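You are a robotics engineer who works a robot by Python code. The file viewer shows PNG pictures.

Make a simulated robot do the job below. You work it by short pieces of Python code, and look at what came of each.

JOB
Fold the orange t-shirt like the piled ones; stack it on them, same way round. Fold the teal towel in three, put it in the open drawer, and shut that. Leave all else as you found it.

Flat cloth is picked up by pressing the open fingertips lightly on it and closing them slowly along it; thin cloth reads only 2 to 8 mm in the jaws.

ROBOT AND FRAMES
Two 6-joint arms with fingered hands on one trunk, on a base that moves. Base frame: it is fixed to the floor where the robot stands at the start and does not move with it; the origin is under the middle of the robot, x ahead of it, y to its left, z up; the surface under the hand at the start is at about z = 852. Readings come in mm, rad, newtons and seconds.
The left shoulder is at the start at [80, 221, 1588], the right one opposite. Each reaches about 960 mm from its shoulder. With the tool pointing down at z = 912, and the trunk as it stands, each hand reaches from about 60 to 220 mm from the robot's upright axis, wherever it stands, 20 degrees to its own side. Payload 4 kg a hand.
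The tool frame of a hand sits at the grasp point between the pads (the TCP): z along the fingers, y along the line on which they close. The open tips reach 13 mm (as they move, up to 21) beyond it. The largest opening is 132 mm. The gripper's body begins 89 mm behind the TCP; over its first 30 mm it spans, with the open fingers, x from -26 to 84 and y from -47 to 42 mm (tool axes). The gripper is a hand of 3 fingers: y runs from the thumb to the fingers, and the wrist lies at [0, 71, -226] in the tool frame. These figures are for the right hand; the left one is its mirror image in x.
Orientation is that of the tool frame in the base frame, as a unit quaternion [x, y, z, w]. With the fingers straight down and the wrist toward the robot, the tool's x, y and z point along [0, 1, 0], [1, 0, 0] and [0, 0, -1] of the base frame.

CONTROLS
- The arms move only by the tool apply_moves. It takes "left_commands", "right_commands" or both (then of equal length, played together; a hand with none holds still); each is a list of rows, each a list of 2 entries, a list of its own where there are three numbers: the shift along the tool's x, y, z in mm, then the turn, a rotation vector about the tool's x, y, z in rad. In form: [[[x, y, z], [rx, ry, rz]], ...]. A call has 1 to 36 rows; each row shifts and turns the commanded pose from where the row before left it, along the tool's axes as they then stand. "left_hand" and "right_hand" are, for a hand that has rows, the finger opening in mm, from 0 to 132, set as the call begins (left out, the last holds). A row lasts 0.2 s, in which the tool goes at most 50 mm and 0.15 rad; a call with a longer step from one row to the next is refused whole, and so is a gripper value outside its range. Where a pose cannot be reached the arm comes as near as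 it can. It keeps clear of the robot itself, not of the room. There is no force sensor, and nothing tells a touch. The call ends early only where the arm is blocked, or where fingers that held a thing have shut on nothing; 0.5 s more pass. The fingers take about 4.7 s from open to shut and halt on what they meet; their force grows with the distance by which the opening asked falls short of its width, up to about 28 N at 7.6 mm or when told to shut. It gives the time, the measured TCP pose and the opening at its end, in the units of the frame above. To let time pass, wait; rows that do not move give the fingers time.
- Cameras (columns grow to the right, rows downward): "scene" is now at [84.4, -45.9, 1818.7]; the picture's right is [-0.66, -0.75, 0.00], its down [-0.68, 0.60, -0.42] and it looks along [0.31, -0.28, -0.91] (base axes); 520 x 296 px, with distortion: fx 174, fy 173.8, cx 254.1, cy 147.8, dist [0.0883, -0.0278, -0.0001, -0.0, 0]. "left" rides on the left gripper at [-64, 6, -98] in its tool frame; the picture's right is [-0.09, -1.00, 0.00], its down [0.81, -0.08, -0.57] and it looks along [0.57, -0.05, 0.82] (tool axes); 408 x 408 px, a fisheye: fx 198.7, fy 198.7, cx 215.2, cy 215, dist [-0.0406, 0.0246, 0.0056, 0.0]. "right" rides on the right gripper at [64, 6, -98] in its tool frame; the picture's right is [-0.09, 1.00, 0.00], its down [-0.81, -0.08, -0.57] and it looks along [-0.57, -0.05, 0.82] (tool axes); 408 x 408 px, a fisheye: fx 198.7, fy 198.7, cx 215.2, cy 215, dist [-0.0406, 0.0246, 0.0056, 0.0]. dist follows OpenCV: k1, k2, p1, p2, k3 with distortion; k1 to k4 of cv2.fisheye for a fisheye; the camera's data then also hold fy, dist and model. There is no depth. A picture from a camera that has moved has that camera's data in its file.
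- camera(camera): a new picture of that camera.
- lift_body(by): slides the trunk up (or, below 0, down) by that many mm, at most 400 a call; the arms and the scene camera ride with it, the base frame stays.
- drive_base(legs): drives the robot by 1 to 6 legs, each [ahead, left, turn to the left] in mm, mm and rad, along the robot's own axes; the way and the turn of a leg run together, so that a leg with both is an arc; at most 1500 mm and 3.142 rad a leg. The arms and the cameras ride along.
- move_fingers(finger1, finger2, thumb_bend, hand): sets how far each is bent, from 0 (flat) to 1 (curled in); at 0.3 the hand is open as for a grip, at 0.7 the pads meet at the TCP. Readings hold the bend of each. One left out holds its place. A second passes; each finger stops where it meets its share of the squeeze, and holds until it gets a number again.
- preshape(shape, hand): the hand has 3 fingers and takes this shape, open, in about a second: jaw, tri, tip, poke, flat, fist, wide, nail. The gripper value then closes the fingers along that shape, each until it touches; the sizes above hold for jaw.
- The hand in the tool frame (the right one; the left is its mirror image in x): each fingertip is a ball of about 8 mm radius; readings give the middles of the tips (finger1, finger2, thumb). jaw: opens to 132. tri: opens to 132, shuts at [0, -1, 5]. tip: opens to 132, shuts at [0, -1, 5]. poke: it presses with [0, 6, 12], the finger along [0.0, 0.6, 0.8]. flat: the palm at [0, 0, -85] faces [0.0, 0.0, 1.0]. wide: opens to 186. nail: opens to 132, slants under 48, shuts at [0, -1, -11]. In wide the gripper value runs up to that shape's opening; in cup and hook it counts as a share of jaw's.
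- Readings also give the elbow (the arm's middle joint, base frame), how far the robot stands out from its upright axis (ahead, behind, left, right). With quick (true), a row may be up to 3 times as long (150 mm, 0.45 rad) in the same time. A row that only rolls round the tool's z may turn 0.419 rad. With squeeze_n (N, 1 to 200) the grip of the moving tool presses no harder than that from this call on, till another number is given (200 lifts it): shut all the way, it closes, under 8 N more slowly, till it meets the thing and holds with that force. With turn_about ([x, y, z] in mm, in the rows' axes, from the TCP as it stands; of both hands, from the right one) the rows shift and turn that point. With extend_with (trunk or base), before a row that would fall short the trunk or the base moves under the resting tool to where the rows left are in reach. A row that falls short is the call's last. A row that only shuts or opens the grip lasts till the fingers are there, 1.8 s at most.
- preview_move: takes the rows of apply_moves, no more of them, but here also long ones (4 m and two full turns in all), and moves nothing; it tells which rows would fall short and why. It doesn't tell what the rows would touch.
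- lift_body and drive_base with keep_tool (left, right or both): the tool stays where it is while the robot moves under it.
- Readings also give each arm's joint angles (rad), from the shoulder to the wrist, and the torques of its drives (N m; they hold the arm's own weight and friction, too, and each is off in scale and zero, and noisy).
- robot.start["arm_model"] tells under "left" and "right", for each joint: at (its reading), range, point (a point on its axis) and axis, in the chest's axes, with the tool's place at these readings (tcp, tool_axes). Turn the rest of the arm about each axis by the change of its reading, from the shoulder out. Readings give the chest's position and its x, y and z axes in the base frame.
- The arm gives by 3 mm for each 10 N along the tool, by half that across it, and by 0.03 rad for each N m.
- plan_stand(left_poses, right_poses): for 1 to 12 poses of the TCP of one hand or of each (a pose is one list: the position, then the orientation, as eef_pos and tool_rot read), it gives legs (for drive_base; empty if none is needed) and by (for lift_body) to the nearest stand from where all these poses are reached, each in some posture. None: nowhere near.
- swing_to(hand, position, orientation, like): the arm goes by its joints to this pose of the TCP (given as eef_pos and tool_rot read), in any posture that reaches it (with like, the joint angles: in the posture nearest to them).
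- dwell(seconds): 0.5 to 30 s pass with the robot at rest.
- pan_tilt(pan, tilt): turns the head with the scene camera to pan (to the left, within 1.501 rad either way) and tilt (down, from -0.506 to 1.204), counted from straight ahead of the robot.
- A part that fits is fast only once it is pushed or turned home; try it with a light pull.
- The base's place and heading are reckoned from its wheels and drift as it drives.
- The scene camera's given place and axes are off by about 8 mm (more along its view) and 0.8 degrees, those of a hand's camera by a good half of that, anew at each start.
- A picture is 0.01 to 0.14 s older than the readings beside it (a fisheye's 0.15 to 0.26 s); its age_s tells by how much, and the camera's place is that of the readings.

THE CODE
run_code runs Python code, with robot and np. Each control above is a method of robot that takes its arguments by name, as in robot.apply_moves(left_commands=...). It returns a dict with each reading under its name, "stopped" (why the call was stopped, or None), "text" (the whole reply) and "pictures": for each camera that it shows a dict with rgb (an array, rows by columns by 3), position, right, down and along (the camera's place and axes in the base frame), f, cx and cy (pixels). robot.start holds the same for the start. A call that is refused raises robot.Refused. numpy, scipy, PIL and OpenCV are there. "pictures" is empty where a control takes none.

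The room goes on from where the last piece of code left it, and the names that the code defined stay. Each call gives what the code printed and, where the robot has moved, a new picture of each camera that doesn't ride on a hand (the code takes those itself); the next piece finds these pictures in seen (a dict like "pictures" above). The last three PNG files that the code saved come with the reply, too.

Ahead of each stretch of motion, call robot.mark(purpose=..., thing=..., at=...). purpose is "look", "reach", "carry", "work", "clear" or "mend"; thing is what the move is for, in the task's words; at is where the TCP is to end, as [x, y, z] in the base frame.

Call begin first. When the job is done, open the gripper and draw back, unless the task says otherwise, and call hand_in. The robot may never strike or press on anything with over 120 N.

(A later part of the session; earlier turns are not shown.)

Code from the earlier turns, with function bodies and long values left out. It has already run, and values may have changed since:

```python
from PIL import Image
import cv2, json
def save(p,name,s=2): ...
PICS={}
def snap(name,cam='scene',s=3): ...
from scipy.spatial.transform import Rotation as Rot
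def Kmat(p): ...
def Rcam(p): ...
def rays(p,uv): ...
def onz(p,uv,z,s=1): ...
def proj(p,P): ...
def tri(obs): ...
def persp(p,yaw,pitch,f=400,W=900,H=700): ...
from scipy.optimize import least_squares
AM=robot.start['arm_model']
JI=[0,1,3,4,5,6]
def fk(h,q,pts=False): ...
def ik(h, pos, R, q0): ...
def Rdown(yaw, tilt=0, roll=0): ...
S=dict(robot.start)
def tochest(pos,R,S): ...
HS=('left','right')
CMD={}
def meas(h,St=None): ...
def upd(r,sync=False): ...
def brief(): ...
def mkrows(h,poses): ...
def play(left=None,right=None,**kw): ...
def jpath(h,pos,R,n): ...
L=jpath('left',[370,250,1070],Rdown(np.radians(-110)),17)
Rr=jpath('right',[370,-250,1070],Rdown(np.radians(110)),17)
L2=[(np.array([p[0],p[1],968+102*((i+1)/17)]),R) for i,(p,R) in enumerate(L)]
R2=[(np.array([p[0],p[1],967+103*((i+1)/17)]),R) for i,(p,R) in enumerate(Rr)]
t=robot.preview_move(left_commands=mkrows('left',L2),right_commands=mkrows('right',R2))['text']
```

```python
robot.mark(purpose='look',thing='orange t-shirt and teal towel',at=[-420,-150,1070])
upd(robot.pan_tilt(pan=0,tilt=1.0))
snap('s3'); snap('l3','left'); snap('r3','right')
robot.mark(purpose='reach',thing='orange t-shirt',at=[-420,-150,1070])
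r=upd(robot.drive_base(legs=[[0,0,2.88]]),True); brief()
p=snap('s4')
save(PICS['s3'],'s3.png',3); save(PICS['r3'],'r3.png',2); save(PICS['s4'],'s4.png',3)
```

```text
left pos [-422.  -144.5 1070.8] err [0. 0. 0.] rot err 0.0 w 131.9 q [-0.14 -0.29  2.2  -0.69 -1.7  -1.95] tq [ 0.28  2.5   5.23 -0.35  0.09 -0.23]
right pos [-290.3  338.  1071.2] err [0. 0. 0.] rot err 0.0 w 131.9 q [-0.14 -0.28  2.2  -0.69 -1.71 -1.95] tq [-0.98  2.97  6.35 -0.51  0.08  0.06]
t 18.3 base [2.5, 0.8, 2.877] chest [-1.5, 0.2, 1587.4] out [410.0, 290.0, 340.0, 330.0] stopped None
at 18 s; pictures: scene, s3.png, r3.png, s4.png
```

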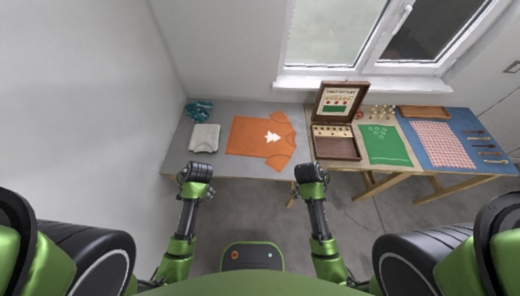

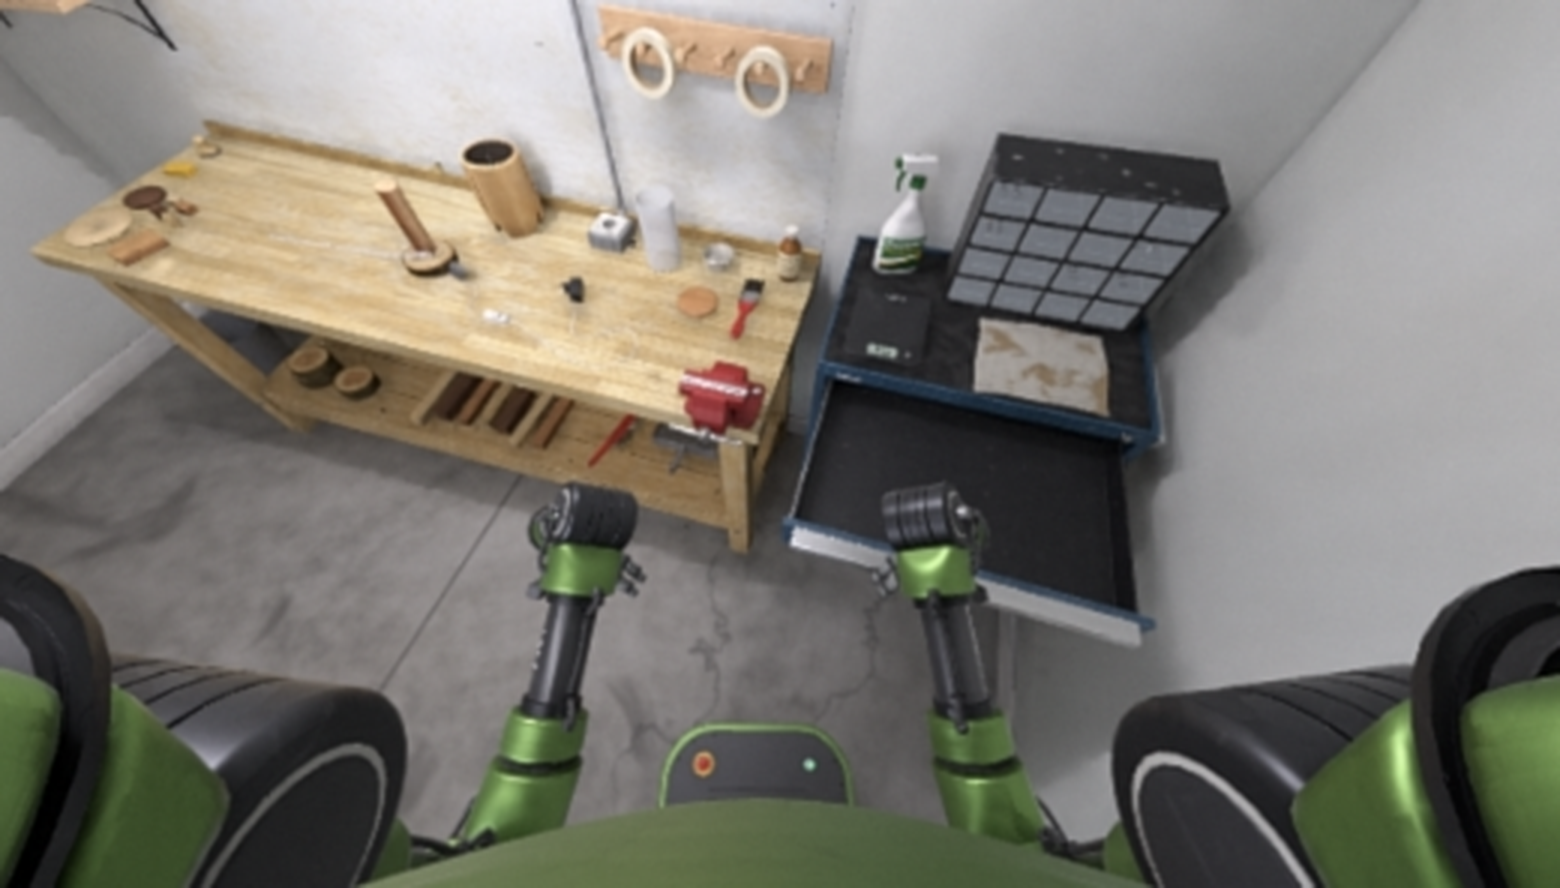

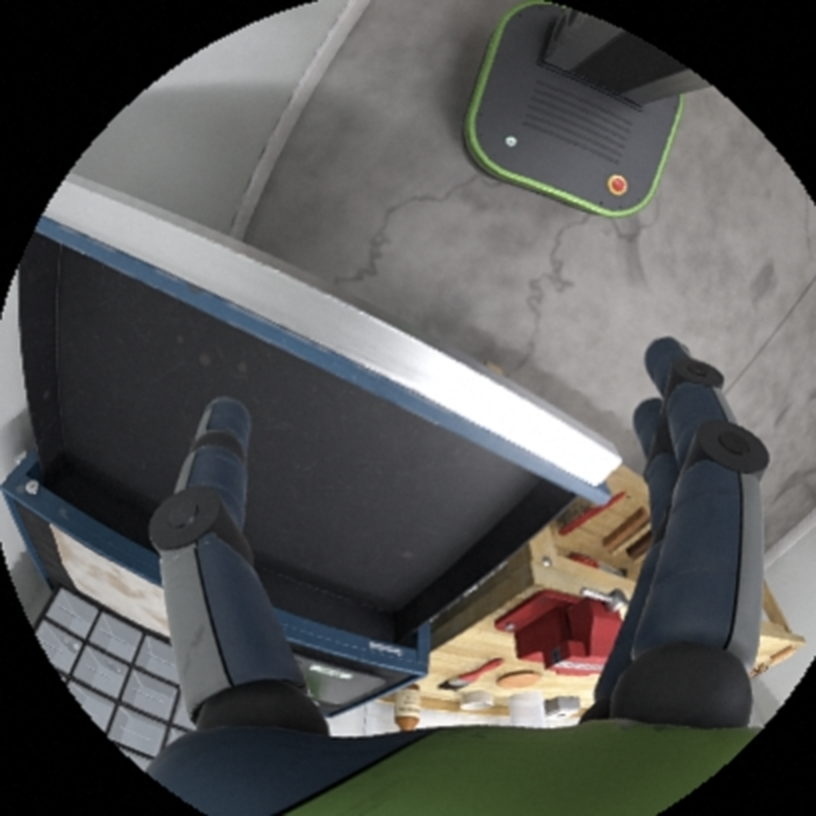

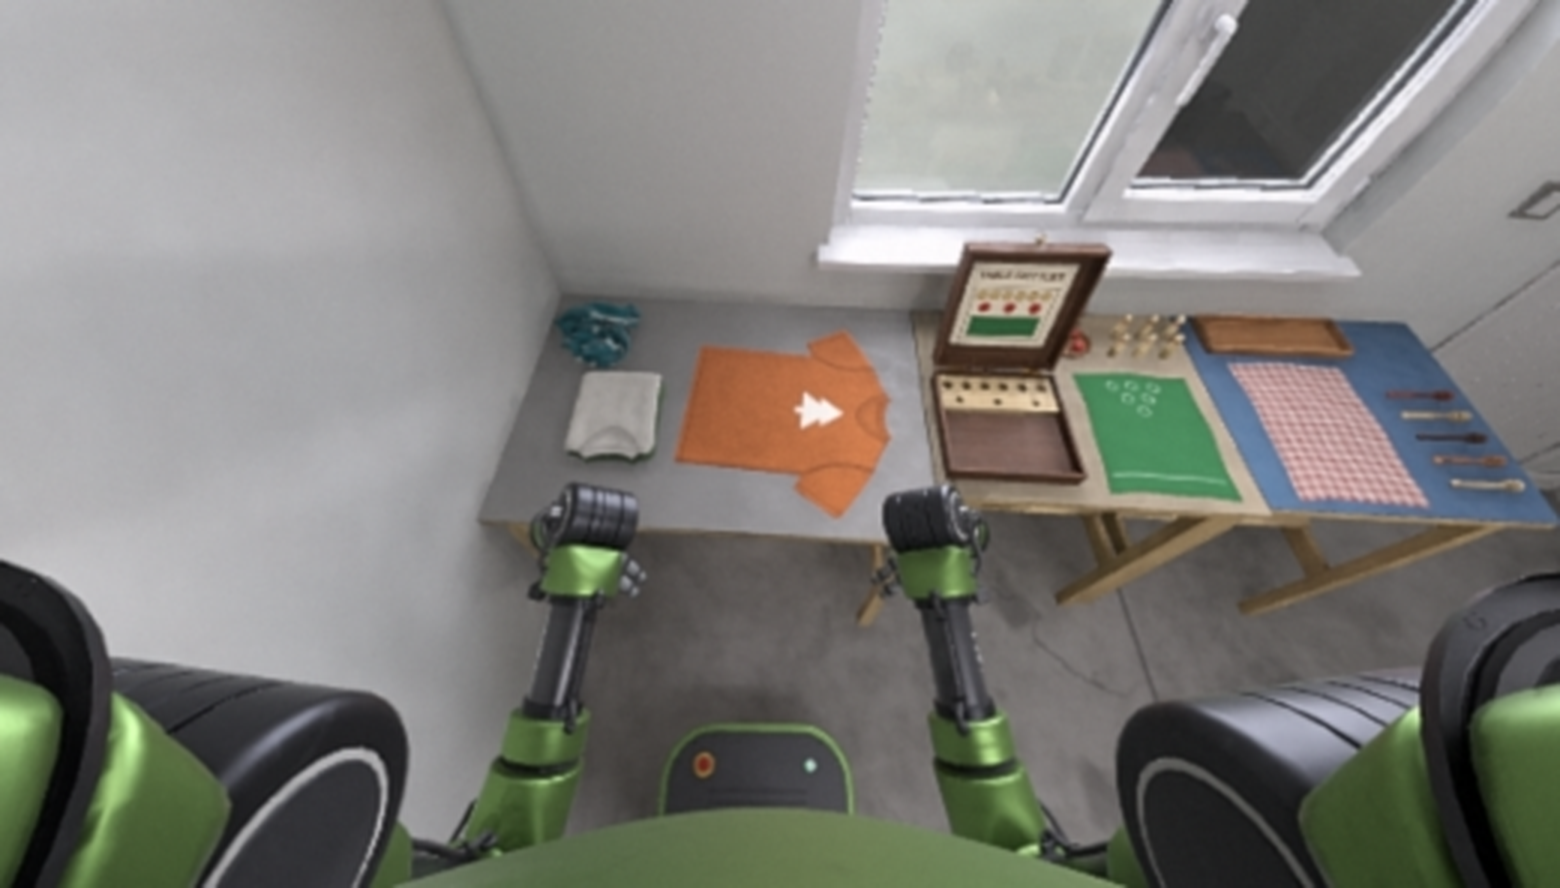

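```python
snap('l4','left'); snap('r4','right')
im=Image.fromarray(PICS['s4']['rgb']).crop((150,85,330,195)).resize((180*8,110*8),Image.BICUBIC); im.save('c.png')
```

```text
at 18 s; pictures: l4.png, r4.png, c.png
```

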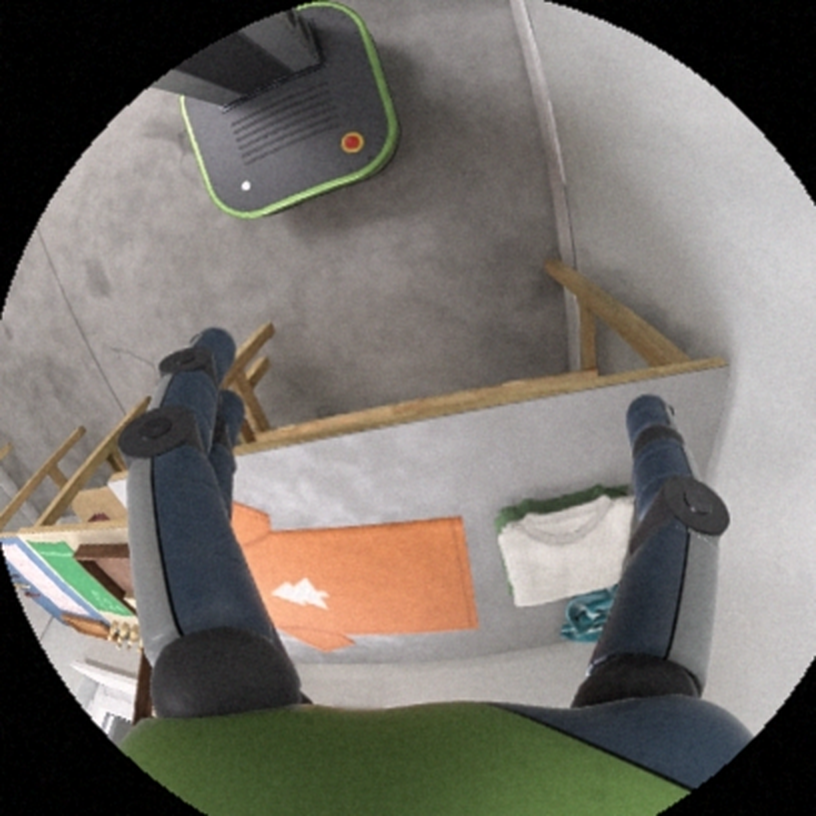

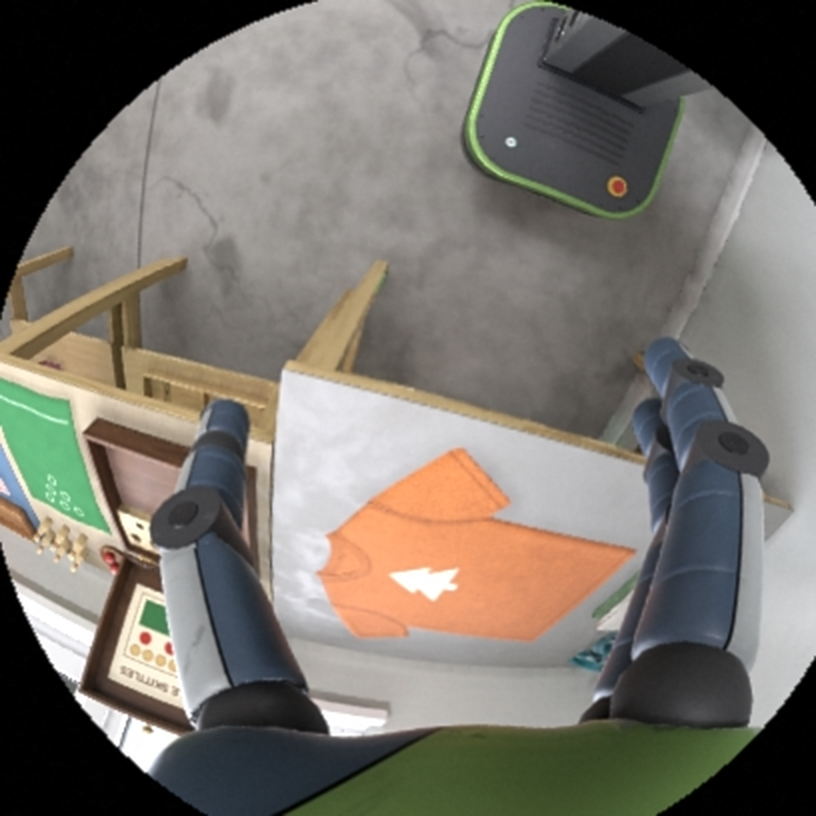

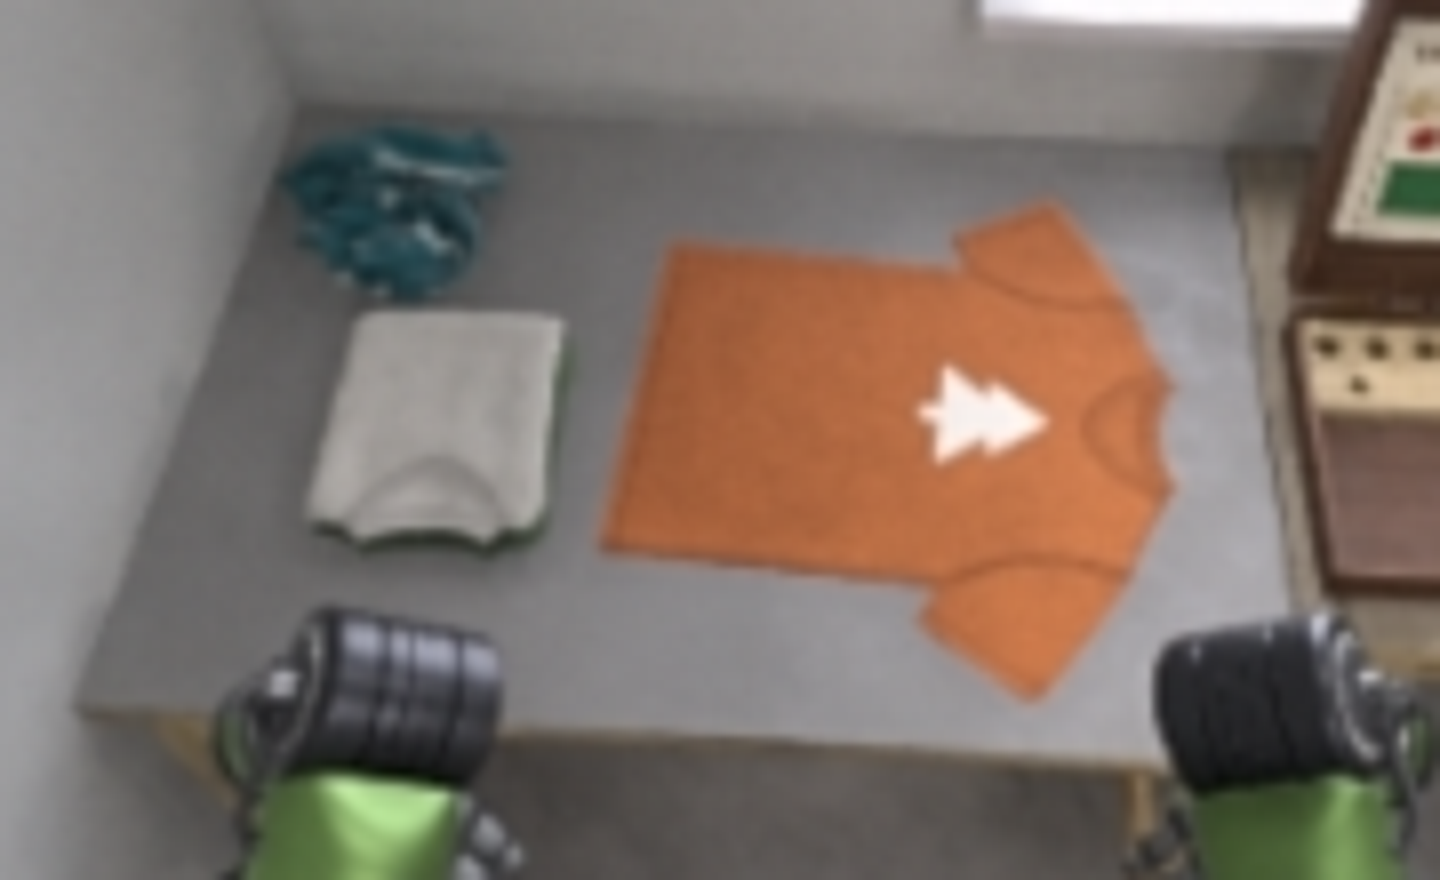

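```python
def cs(u,v): return ((u+.5)/8-.5+150,(v+.5)/8-.5+85)
s4,l4,r4=PICS['s4'],PICS['l4'],PICS['r4']
print('hem near',tri([(s4,cs(600,549),1),(l4,(462,516),2),(r4,(637,551),2)]),tri([(l4,(462,516),2),(r4,(637,551),2)]))
print('hem far',tri([(s4,cs(670,241),1),(l4,(479,627),2),(r4,(535,640),2)]),tri([(l4,(479,627),2),(r4,(535,640),2)]))
print('tree tip',tri([(s4,cs(1050,420),1),(l4,(271,592),2),(r4,(389,574),2)]))
print('table corner L',tri([(s4,cs(75,708),1),(l4,(728,365),2),(r4,(793,511),2)]))
print('sleeve near',tri([(s4,cs(1035,705),1),(r4,(461,447),2)]))
print('sleeve near2',tri([(s4,cs(918,622),1),(r4,(511,503),2),(l4,(270,515),2)]))
```

```text
hem near (array([-742.41,   -8.58,  802.14]), [7.1, 5.3, 3.7]) (array([-738.84,  -11.6 ,  802.61]), [2.5, 2.5])
hem far (array([-1073.65,   118.47,   801.57]), [10.6, 3.4, 8.1]) (array([-1063.18,   112.98,   803.68]), [0.0, 0.0])
tree tip (array([-772.18,  414.49,  799.78]), [2.7, 3.1, 1.7])
table corner L (array([-704.53, -424.91,  799.67]), [10.0, 8.5, 2.6])
sleeve near (array([-511.87,  306.4 ,  798.83]), [0.8, 0.8])
sleeve near2 (array([-606.65,  236.36,  800.1 ]), [2.7, 1.7, 1.5])
at 18 s; pictures: none, as the robot has not moved
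```

```python
E=np.r_[onz(r4,[(284,368),(450,413),(640,463)],800,2),onz(l4,[(728,366),(500,404),(240,455)],800,2)]
print(E)
u,s,vt=np.linalg.svd(E[:,:2]-E[:,:2].mean(0)); n=vt[1]*(-np.sign(vt[1][0])); TH=np.arctan2(n[1],n[0]); print(TH)
RW=Rot.from_rotvec([0,0,TH]).as_matrix()
def W2B(p): return np.array(p,float)@RW.T
def B2W(p): return np.array(p,float)@RW
print(B2W(E))
from PIL import ImageDraw
def ortho(p,z=800,xr=(480,1250),yr=(-450,700),s=1.2,grid=50,name=None,marks=None):
    H=int((xr[1]-xr[0])*s); Wd=int((yr[1]-yr[0])*s)
    u,v=np.meshgrid(np.arange(Wd),np.arange(H))
    P=np.stack([xr[1]-v/s,yr[1]-u/s,np.full(u.shape,float(z))],-1).reshape(-1,3)
    uv=proj(p,W2B(P)).reshape(H,Wd,2).astype(np.float32)
    im=Image.fromarray(cv2.remap(p['rgb'],uv[...,0],uv[...,1],cv2.INTER_CUBIC)).convert('RGBA')
    ov=Image.new('RGBA',im.size,(0,0,0,0)); d=ImageDraw.Draw(ov)
    if grid:
        for x in range(int(np.ceil(xr[0]/grid))*grid,int(xr[1]),grid):
            d.line([(0,(xr[1]-x)*s),(Wd,(xr[1]-x)*s)],fill=(0,0,255,70 if x%100==0 else 30)); d.text((2,(xr[1]-x)*s-11),str(x),fill=(255,255,0,255))
        for y in range(int(np.ceil(yr[0]/grid))*grid,int(yr[1]),grid):
            d.line([((yr[1]-y)*s,0),((yr[1]-y)*s,H)],fill=(0,0,255,70 if y%100==0 else 30)); d.text(((yr[1]-y)*s+2,2),str(y),fill=(255,255,0,255))
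    for m in (marks or []):
        a,b=(yr[1]-m[1])*s,(xr[1]-m[0])*s; d.ellipse([a-3,b-3,a+3,b+3],outline=(255,0,0,255))
    im=Image.alpha_composite(im,ov).convert('RGB')
    if name: im.save(name)
    return im
ortho(s4,name='a.png');ortho(l4,name='b.png');ortho(r4,name='c.png')
```

```text
[[-401.76  499.12  800.  ]
 [-462.76  319.69  800.  ]
 [-543.08   57.68  800.  ]
 [-694.94 -424.    800.  ]
 [-599.48 -130.48  800.  ]
 [-500.8   188.82  800.  ]]
2.8364852868526294
[[ 533.14 -355.38  800.  ]
 [ 537.42 -165.91  800.  ]
 [ 535.32  108.12  800.  ]
 [ 535.47  613.17  800.  ]
 [ 532.59  304.53  800.  ]
 [ 534.39  -29.66  800.  ]]
at 18 s; pictures: a.png, b.png, c.png
```

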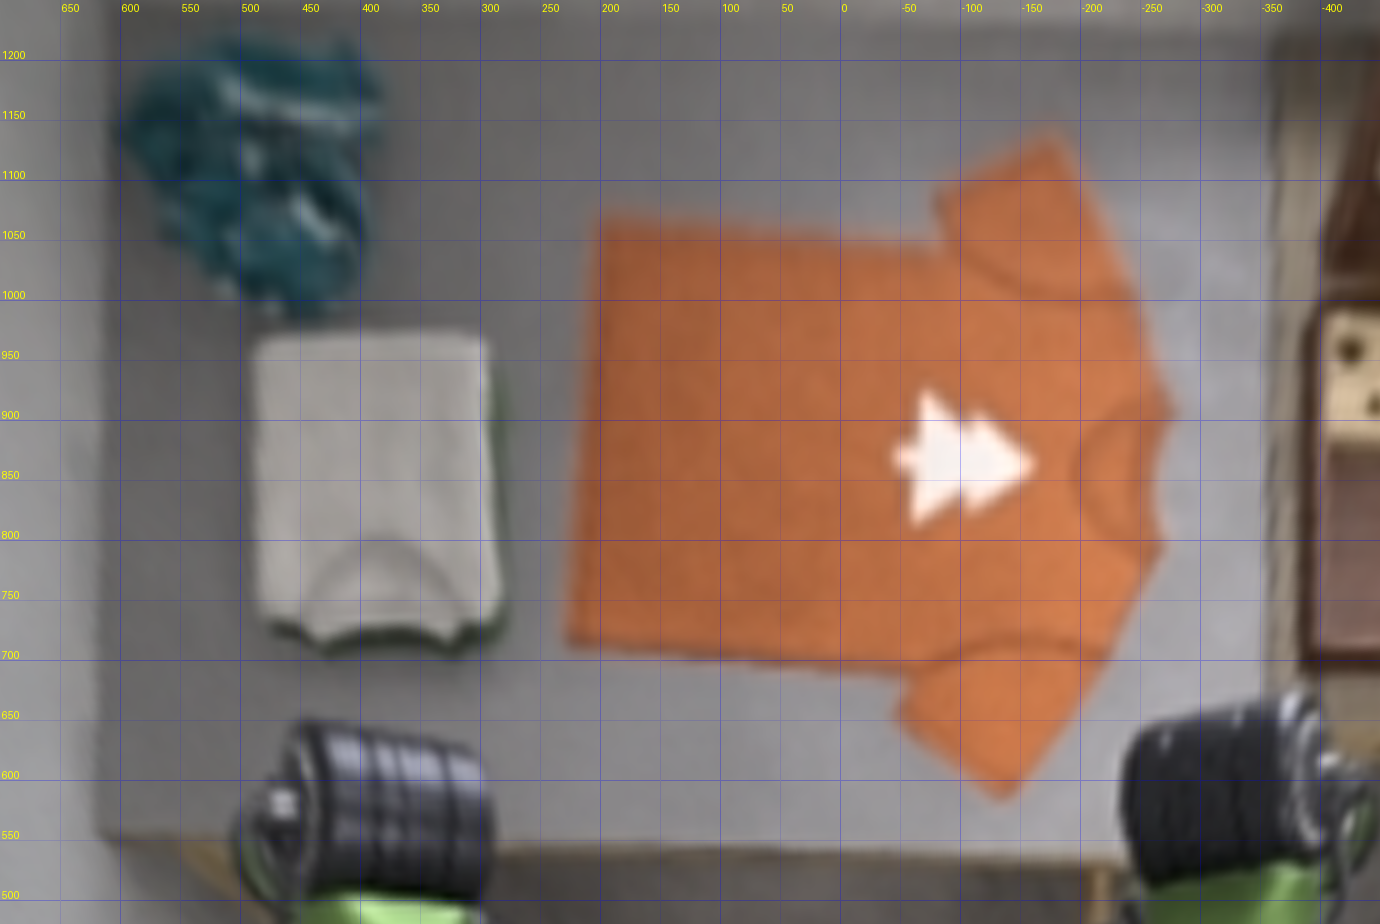

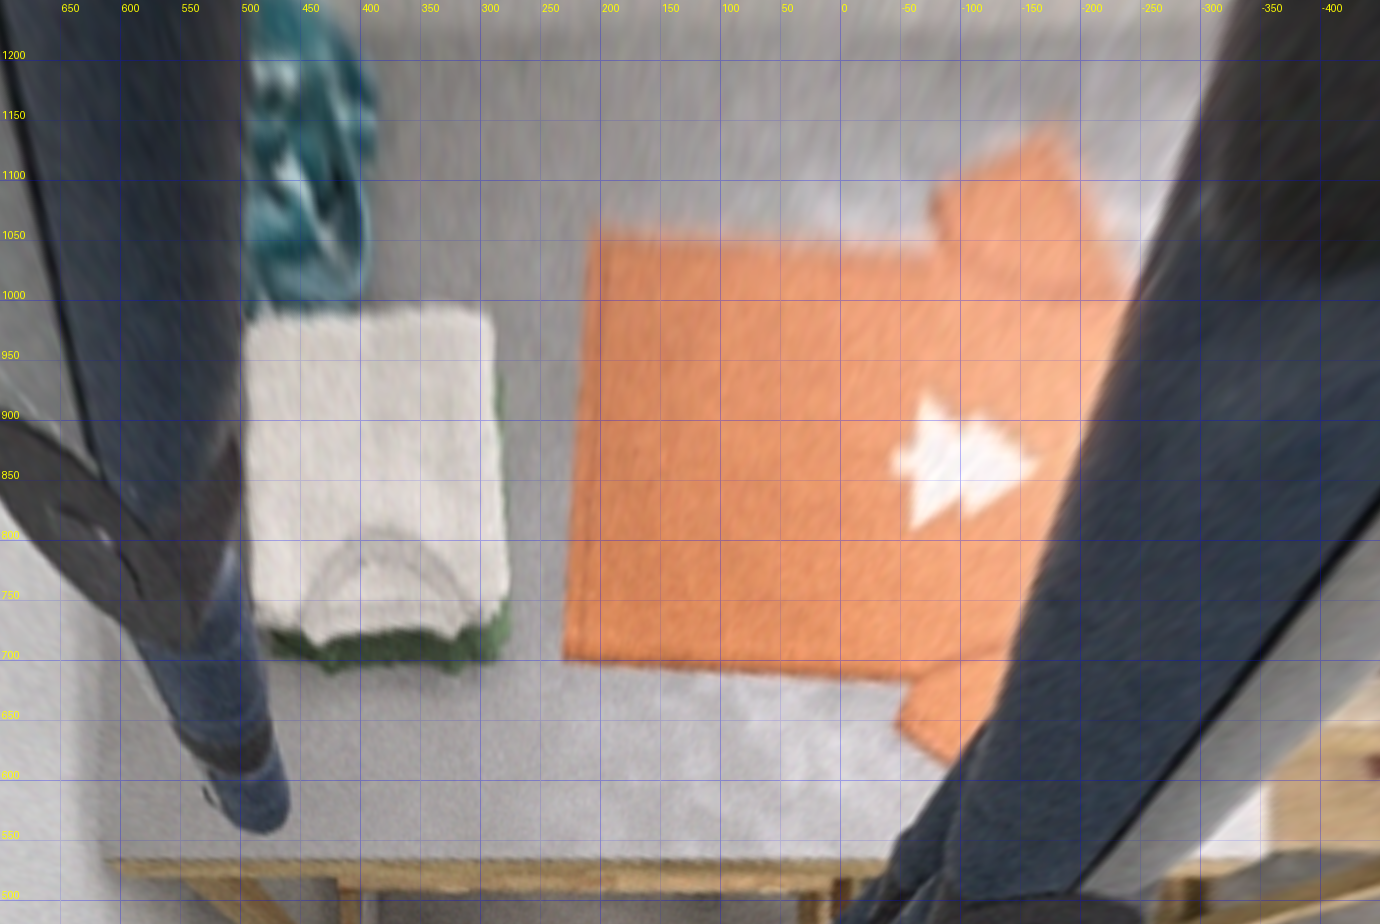

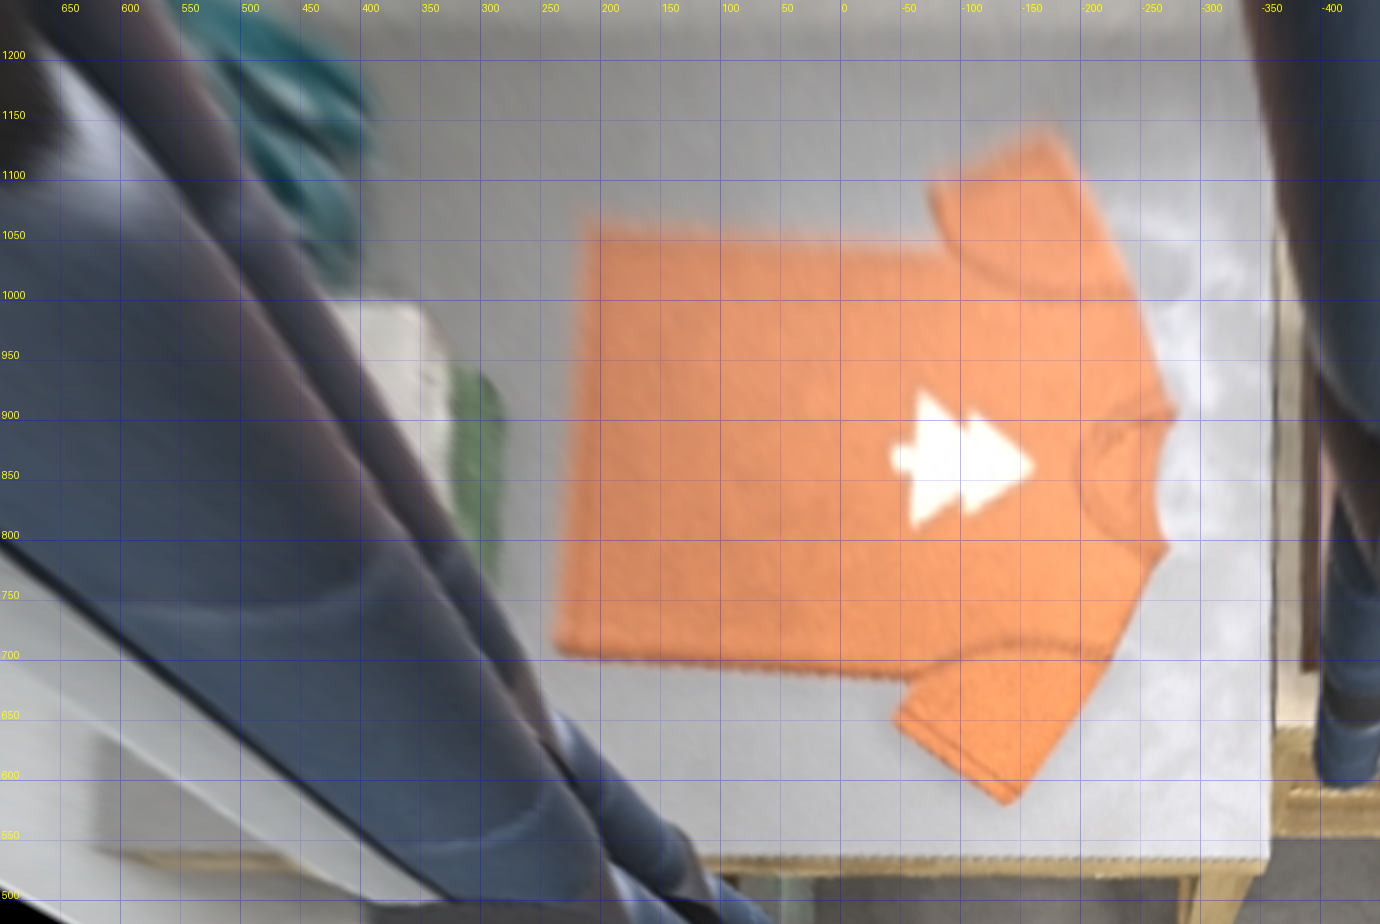

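```python
def RdW(yaw,tilt=0,roll=0): return Rdown(np.radians(yaw),np.radians(tilt),np.radians(roll))
def chk(h,poses,base,zc,q0=None,pr=True):
    # poses in W; base=(X,Y,heading deg in W)
    Rb=Rot.from_rotvec([0,0,np.radians(base[2])]).as_matrix(); c=np.array([base[0],base[1],zc])
    q=np.array(q0 if q0 is not None else [0,0.2,0,1.5,0,-1.0,-2.5]); out=[]
    for p,R in poses:
        q,e=ik(h,Rb.T@(np.array(p,float)-c),Rb.T@R,q); out.append((q.copy(),e))
        if pr:
            P=fk(h,q,True)[2]
            print(h,np.round(p),q[JI],'e',round(e,1),'elbow',np.round(Rb@P[3]+c),'wrist',np.round(Rb@P[5]+c))
    return out
for zc in (1350,1420):
  for bx in (230,280):
    print('zc',zc,'bx',bx)
    chk('left',[([785,200,815],RdW(-167)),([700,200,1000],RdW(-167)),([615,200,1205],RdW(-167)),([800,200,1020],RdW(-167,10)),([1000,200,820],RdW(-167,0)),([1000,200,820],RdW(-167,20))],(bx,-10,0),zc)
print(tri([(s4,cs(313,520),1),(l4,(633,497),2)]),tri([(s4,cs(565,318),1),(l4,(517,604),2)]),tri([(s4,cs(495,543),1),(l4,(527,514),2)]),tri([(s4,cs(355,535),1),(l4,(604,496),2)]))
```

```text
zc 1350 bx 230
left [785 200 815] [-0.07  0.09  1.76 -0.21 -1.19 -2.83] e 0.0 elbow [378. 208. 980.] wrist [ 716.  184. 1041.]
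left [ 700  200 1000] [-0.09  0.12  2.34 -0.21 -1.79 -2.94] e 0.0 elbow [389. 205. 983.] wrist [ 631.  184. 1226.]
left [ 615  200 1205] [-0.31  0.36  2.57 -0.61 -2.01 -3.  ] e 117.5 elbow [ 465.  162. 1013.] wrist [ 570.  130. 1339.]
left [ 800  200 1020] [-0.04  0.46  1.92 -0.14 -1.87 -2.95] e 0.0 elbow [ 508.  204. 1032.] wrist [ 770.  193. 1254.]
left [1000  200  820] [-0.05  0.77  0.73 -0.24 -0.84 -2.77] e 0.0 elbow [ 593.  200. 1107.] wrist [ 931.  184. 1046.]
left [1000  200  820] [-0.01  1.06  0.21 -0.11 -0.83 -2.84] e 29.2 elbow [ 651.  208. 1200.] wrist [ 967.  203. 1064.]
zc 1350 bx 280
left [785 200 815] [-0.08 -0.04  1.91 -0.21 -1.21 -2.83] e 0.0 elbow [380. 211. 974.] wrist [ 716.  184. 1041.]
left [ 700  200 1000] [-0.11  0.01  2.49 -0.22 -1.82 -2.94] e 0.0 elbow [396. 209. 975.] wrist [ 631.  184. 1226.]
left [ 615  200 1205] [-0.56  0.3   2.57 -1.02 -2.01 -3.  ] e 147.2 elbow [ 481.  135. 1003.] wrist [ 590.   67. 1323.]
left [ 800  200 1020] [-0.05  0.36  2.09 -0.15 -1.95 -2.96] e 0.0 elbow [ 525.  205. 1014.] wrist [ 770.  193. 1254.]
left [1000  200  820] [-0.05  0.56  1.09 -0.21 -0.99 -2.81] e 0.0 elbow [ 588.  201. 1053.] wrist [ 931.  184. 1046.]
left [1000  200  820] [-0.02  0.96  0.39 -0.1  -1.02 -2.86] e 0.0 elbow [ 685.  208. 1167.] wrist [1010.  202. 1056.]
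zc 1420 bx 230
left [785 200 815] [-0.07  0.08  1.58 -0.23 -0.99 -2.79] e 0.0 elbow [ 373.  208. 1049.] wrist [ 716.  184. 1041.]
left [ 700  200 1000] [-0.09 -0.01  2.24 -0.2  -1.56 -2.9 ] e 0.0 elbow [ 340.  210. 1045.] wrist [ 631.  184. 1226.]
left [ 615  200 1205] [-0.21  0.22  2.57 -0.42 -2.01 -3.  ] e 75.5 elbow [ 424.  188. 1063.] wrist [ 573.  156. 1372.]
left [ 800  200 1020] [-0.04  0.36  1.85 -0.14 -1.7  -2.92] e 0.0 elbow [ 473.  206. 1082.] wrist [ 770.  193. 1254.]
left [1000  200  820] [-0.05  0.92  0.21 -0.39 -0.47 -2.58] e 7.0 elbow [ 627.  198. 1225.] wrist [ 922.  185. 1047.]
left [1000  200  820] [-0.02  0.96  0.21 -0.14 -0.67 -2.8 ] e 50.9 elbow [ 635.  208. 1238.] wrist [ 937.  203. 1072.]
zc 1420 bx 280
left [785 200 815] [-0.08 -0.06  1.73 -0.23 -1.01 -2.78] e 0.0 elbow [ 373.  211. 1044.] wrist [ 716.  184. 1041.]
left [ 700  200 1000] [-0.1  -0.14  2.38 -0.21 -1.57 -2.88] e 0.0 elbow [ 341.  214. 1043.] wrist [ 631.  184. 1226.]
left [ 615  200 1205] [-0.39  0.15  2.57 -0.7  -2.01 -3.  ] e 108.8 elbow [ 444.  176. 1056.] wrist [ 604.  109. 1353.]
left [ 800  200 1020] [-0.05  0.24  2.02 -0.14 -1.75 -2.93] e 0.0 elbow [ 483.  207. 1066.] wrist [ 770.  193. 1254.]
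left [1000  200  820] [-0.05  0.6   0.82 -0.26 -0.76 -2.74] e 0.0 elbow [ 599.  201. 1132.] wrist [ 931.  184. 1046.]
left [1000  200  820] [-0.02  0.95  0.21 -0.12 -0.76 -2.82] e 19.8 elbow [ 683.  208. 1234.] wrist [ 982.  203. 1063.]
(array([-848.34, -240.06,  795.41]), [4.5, 4.5]) (array([-1005.69,    10.37,   807.93]), [1.2, 1.2]) (array([-780.23,  -90.07,  800.68]), [2.3, 2.3]) (array([-824.15, -202.96,  791.7 ]), [0.3, 0.3])
at 18 s; pictures: none, as the robot has not moved
```

```python
def okpose(h,p,R,zc,base=(0,0,0),q0=None):
    q,e=chk(h,[(p,R)],base,zc,q0=q0,pr=False)[0]
    return e<0.5 and q[3]>0.3 and q[3]<2.53 and abs(q[5])<1.98 and abs(q[6])<2.98
for zc in (1400,1440,1480,1520,1560,1587):
    res=[]
    for z,tl in ((1185,0),(1185,10),(1185,-10),(818,0),(818,15),(818,-15)):
        xs=[x for x in range(200,900,10) if okpose('left',[x,213,z],RdW(-160,tl),zc)]
        res.append((z,tl,(min(xs),max(xs)) if xs else None))
    print(zc,res)
```

```text
1400 [(1185, 0, (600, 860)), (1185, 10, (650, 820)), (1185, -10, (530, 890)), (818, 0, (200, 760)), (818, 15, (200, 710)), (818, -15, (200, 800))]
1440 [(1185, 0, (550, 860)), (1185, 10, (610, 820)), (1185, -10, (460, 890)), (818, 0, (200, 740)), (818, 15, (200, 690)), (818, -15, (200, 770))]
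1480 [(1185, 0, (480, 850)), (1185, 10, (570, 820)), (1185, -10, (460, 890)), (818, 0, (200, 710)), (818, 15, (200, 660)), (818, -15, (200, 740))]
1520 [(1185, 0, (410, 850)), (1185, 10, (500, 810)), (1185, -10, (440, 880)), (818, 0, (200, 680)), (818, 15, (200, 630)), (818, -15, (200, 700))]
1560 [(1185, 0, (390, 840)), (1185, 10, (360, 800)), (1185, -10, (420, 870)), (818, 0, (200, 640)), (818, 15, (200, 590)), (818, -15, (200, 660))]
1587 [(1185, 0, (370, 830)), (1185, 10, (340, 800)), (1185, -10, (390, 870)), (818, 0, (200, 610)), (818, 15, (200, 560)), (818, -15, (200, 630))]
at 18 s; pictures: none, as the robot has not moved
```

```python
X,e=tri([(l4,(352,143),2),(r4,(618,186),2)]); print('button',B2W(X),e)
X,e=tri([(l4,(246,186),2),(r4,(511,142),2)]); print('led',B2W(X),e); zb=X[2]
print(B2W(onz(l4,[(396,125),(385,80),(320,195),(250,215),(205,180),(190,130),(375,170)],zb,2)))
print(B2W(onz(r4,[(468,130),(490,60),(560,198),(620,214),(660,175),(680,115)],zb,2)))
print('legs',B2W(onz(r4,[(373,262),(388,262),(390,275),(635,358)],0,2)),B2W(onz(l4,[(268,323),(275,330),(545,268),(555,261)],0,2)))
print('wall',B2W(onz(l4,[(512,10),(545,140),(562,240)],0,2)))
```

```text
button [144.96 140.57 268.53] [2.3, 2.3]
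led [ 153.31 -125.26  262.79] [1.4, 1.4]
[[ 132.1   241.    262.79]
 [  19.18  243.1   262.79]
 [ 242.79   39.61  262.79]
 [ 227.18 -137.78  262.79]
 [  92.95 -224.38  262.79]
 [ -48.9  -224.36  262.79]
 [ 223.56  172.67  262.79]]
[[ 158.22 -221.02  262.79]
 [ -22.33 -227.77  262.79]
 [ 233.41   22.01  262.79]
 [ 203.41  174.67  262.79]
 [  58.87  235.72  262.79]
 [-116.22  229.11  262.79]]
legs [[ 574.11 -355.92    0.  ]
 [ 562.92 -312.8     0.  ]
 [ 600.7  -296.53    0.  ]
 [ 595.27  582.56    0.  ]] [[ 565.98 -326.61    0.  ]
 [ 596.71 -311.76    0.  ]
 [ 593.06  566.05    0.  ]
 [ 574.95  600.62    0.  ]]
wall [[-219.42  622.36    0.  ]
 [ 199.54  629.67    0.  ]
 [ 511.39  631.46    0.  ]]
at 18 s; pictures: none, as the robot has not moved
```

```python
def baseW():
    x,y,t=S['robot x, y, heading']; p=B2W([x,y,0]); return p[0],p[1],np.degrees((t-TH+np.pi)%(2*np.pi)-np.pi)
def legto(X,Y,hd):
    bx,by,bh=baseW(); dt=np.radians(hd-bh); d=np.array([X-bx,Y-by])
    a=np.radians(bh)+dt/2
    l=np.array([[np.cos(a),np.sin(a)],[-np.sin(a),np.cos(a)]])@d
    if abs(dt)>1e-6: l*= (dt/2)/np.sin(dt/2)
    return [float(l[0]),float(l[1]),float(dt)]
def mark(purpose,thing,atW): robot.mark(purpose=purpose,thing=thing,at=[float(round(x)) for x in W2B(atW)])
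mark('reach','orange t-shirt',[660,270,1070])
leg=legto(290,20,0); print(leg)
upd(robot.drive_base(legs=[leg]),True); brief(); print(baseW())
snap('s5'); snap('l5','left'); snap('r5','right')
ortho(PICS['s5'],name='a.png');ortho(PICS['l5'],name='b.png');ortho(PICS['r5'],name='c.png')
```

```text
[292.54007531473854, 15.59302816728187, -0.04051471314737043]
left pos [-707.1  -64.2 1070.4] err [0. 0. 0.] rot err 0.0 w 131.9 q [-0.14 -0.29  2.2  -0.69 -1.7  -1.95] tq [ 0.45  1.87  5.32 -0.31  0.04 -0.26]
right pos [-557.8  413.2 1070.7] err [0. 0. 0.] rot err 0.0 w 131.9 q [-0.14 -0.28  2.2  -0.69 -1.71 -1.95] tq [-1.46  3.43  6.55 -0.53  0.01 -0.01]
t 21.0 base [-276.7, 64.1, 2.833] chest [-282.1, 65.3, 1587.4] out [410.0, 290.0, 340.0, 330.0] stopped None
(np.float64(283.1758860245986), np.float64(21.979935718367035), np.float64(-0.19969222704808534))
at 21 s; pictures: scene, a.png, b.png, c.png
```

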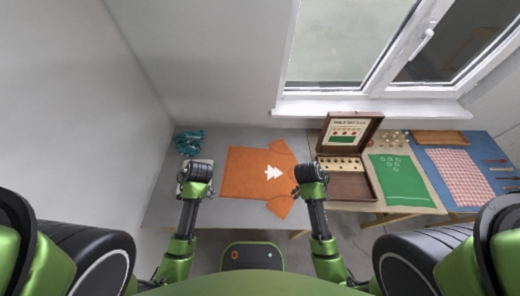

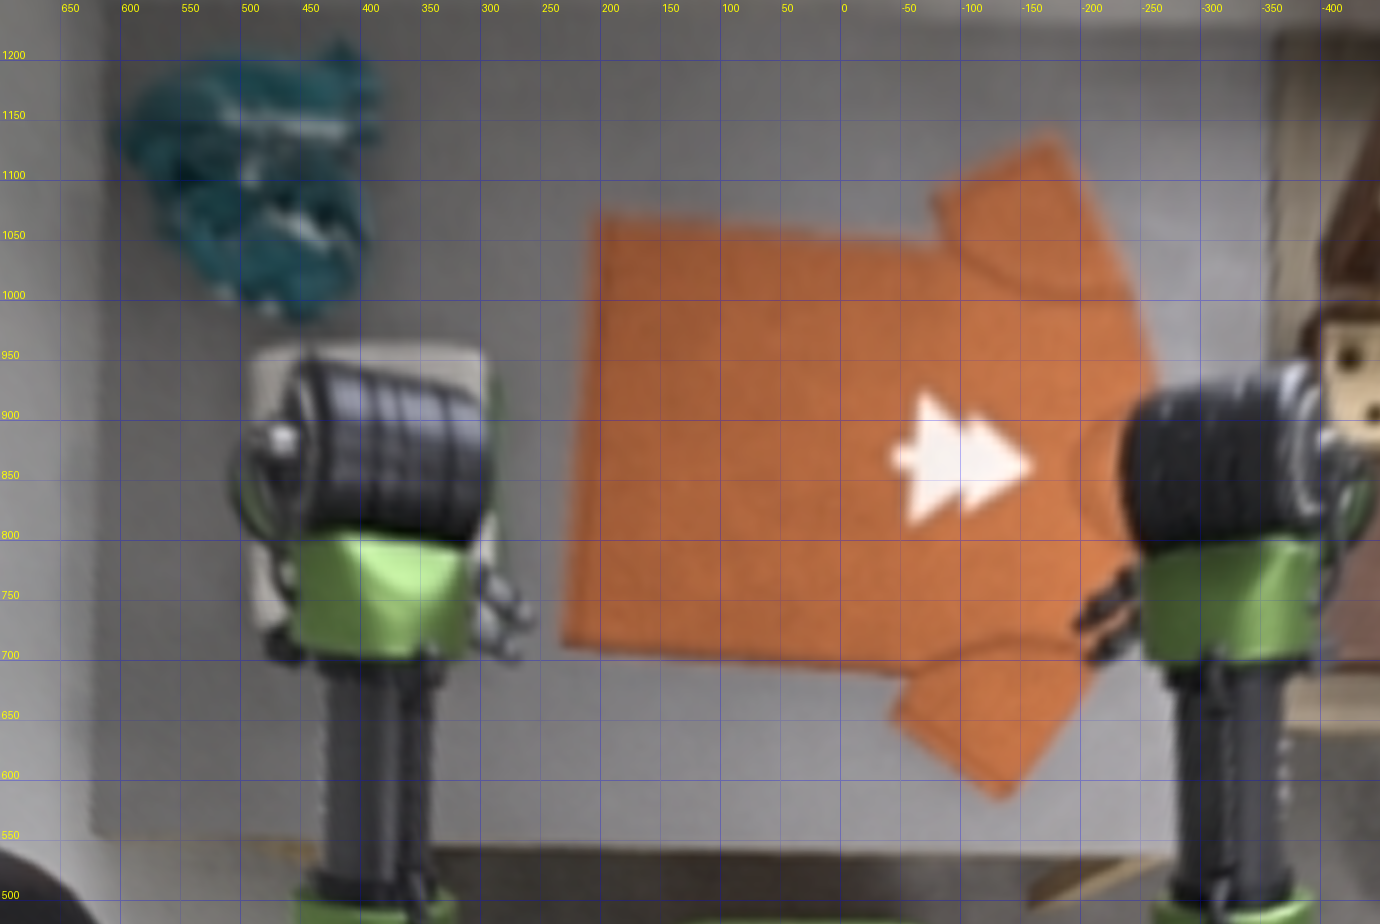

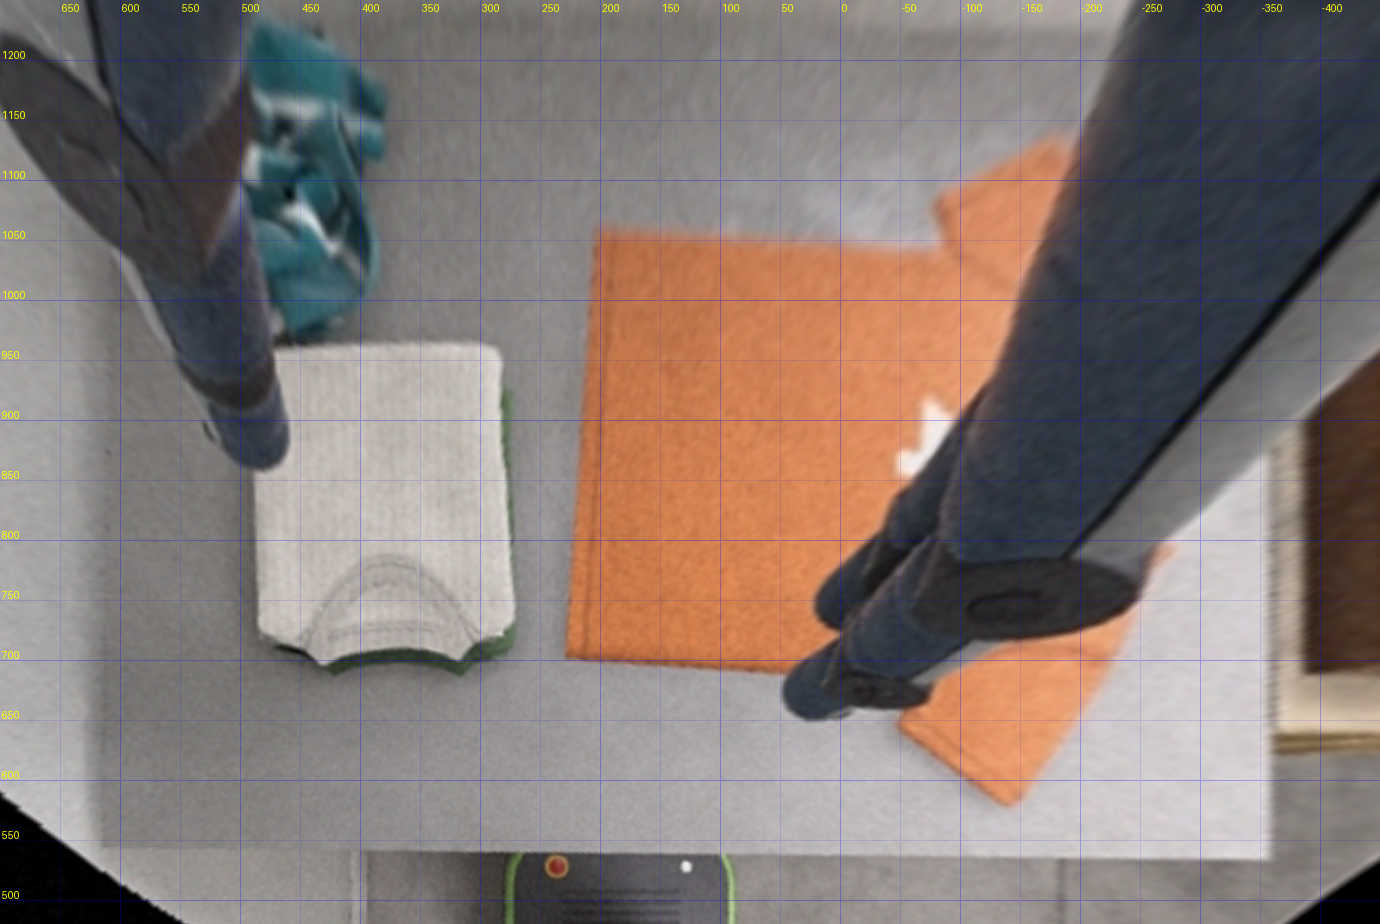

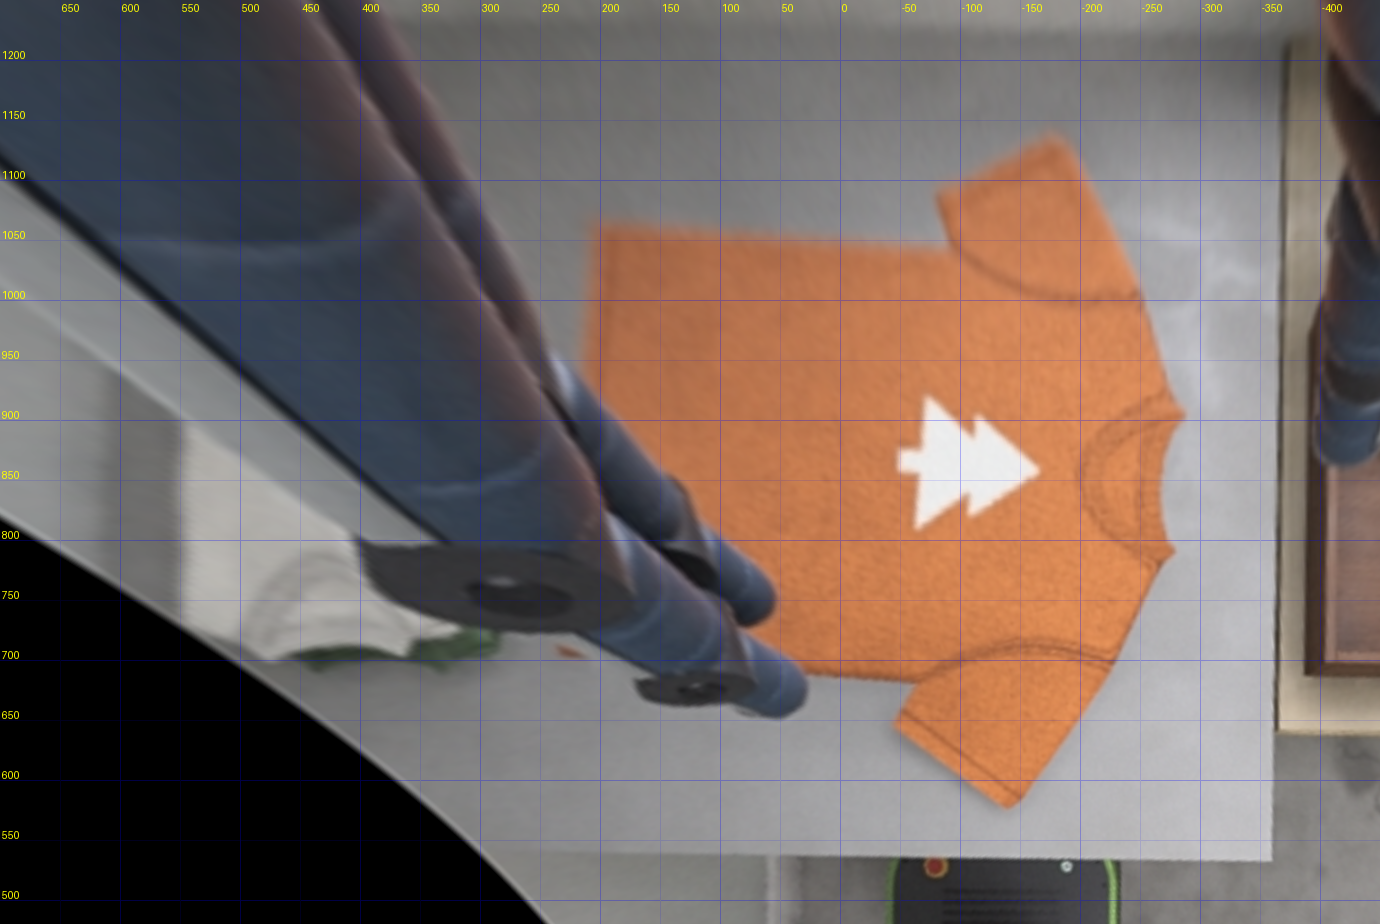

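```python
def triW(obs,z=800):
    # obs: (pic,(X,Y)) read from an ortho at height z
    X,e=tri([(p,proj(p,W2B([xy[0],xy[1],z]))[0],1) for p,xy in obs]); return B2W(X),e
l5,r5,s5=PICS['l5'],PICS['r5'],PICS['s5']
print(triW([(l4,(713,435)),(l5,(696,434)),(r5,(698,478))]),triW([(l4,(717,320)),(l5,(700,318)),(r5,(703,362))]))
print(triW([(l5,(578,-143)),(r5,(577,-140))]),triW([(l5,(645,-49)),(r5,(645,-44))]),triW([(l5,(702,228)),(r5,(708,236))]))
ortho(l5,828,(650,1020),(230,540),2.6,name='a.png')
ortho(l4,828,(650,1020),(230,540),2.6,name='b.png')
save(l5,'c.png',3)
```

```text
(array([689.14, 425.51, 824.31]), [2.4, 0.9, 2.7]) (array([693.16, 317.35, 824.47]), [2.7, 1.2, 3.1])
(array([ 577.59, -140.58,  802.08]), [0.5, 0.5]) (array([644.52, -45.85, 803.42]), [0.0, 0.0]) (array([703.53, 228.67, 804.85]), [2.8, 2.8])
at 21 s; pictures: a.png, b.png, c.png
```

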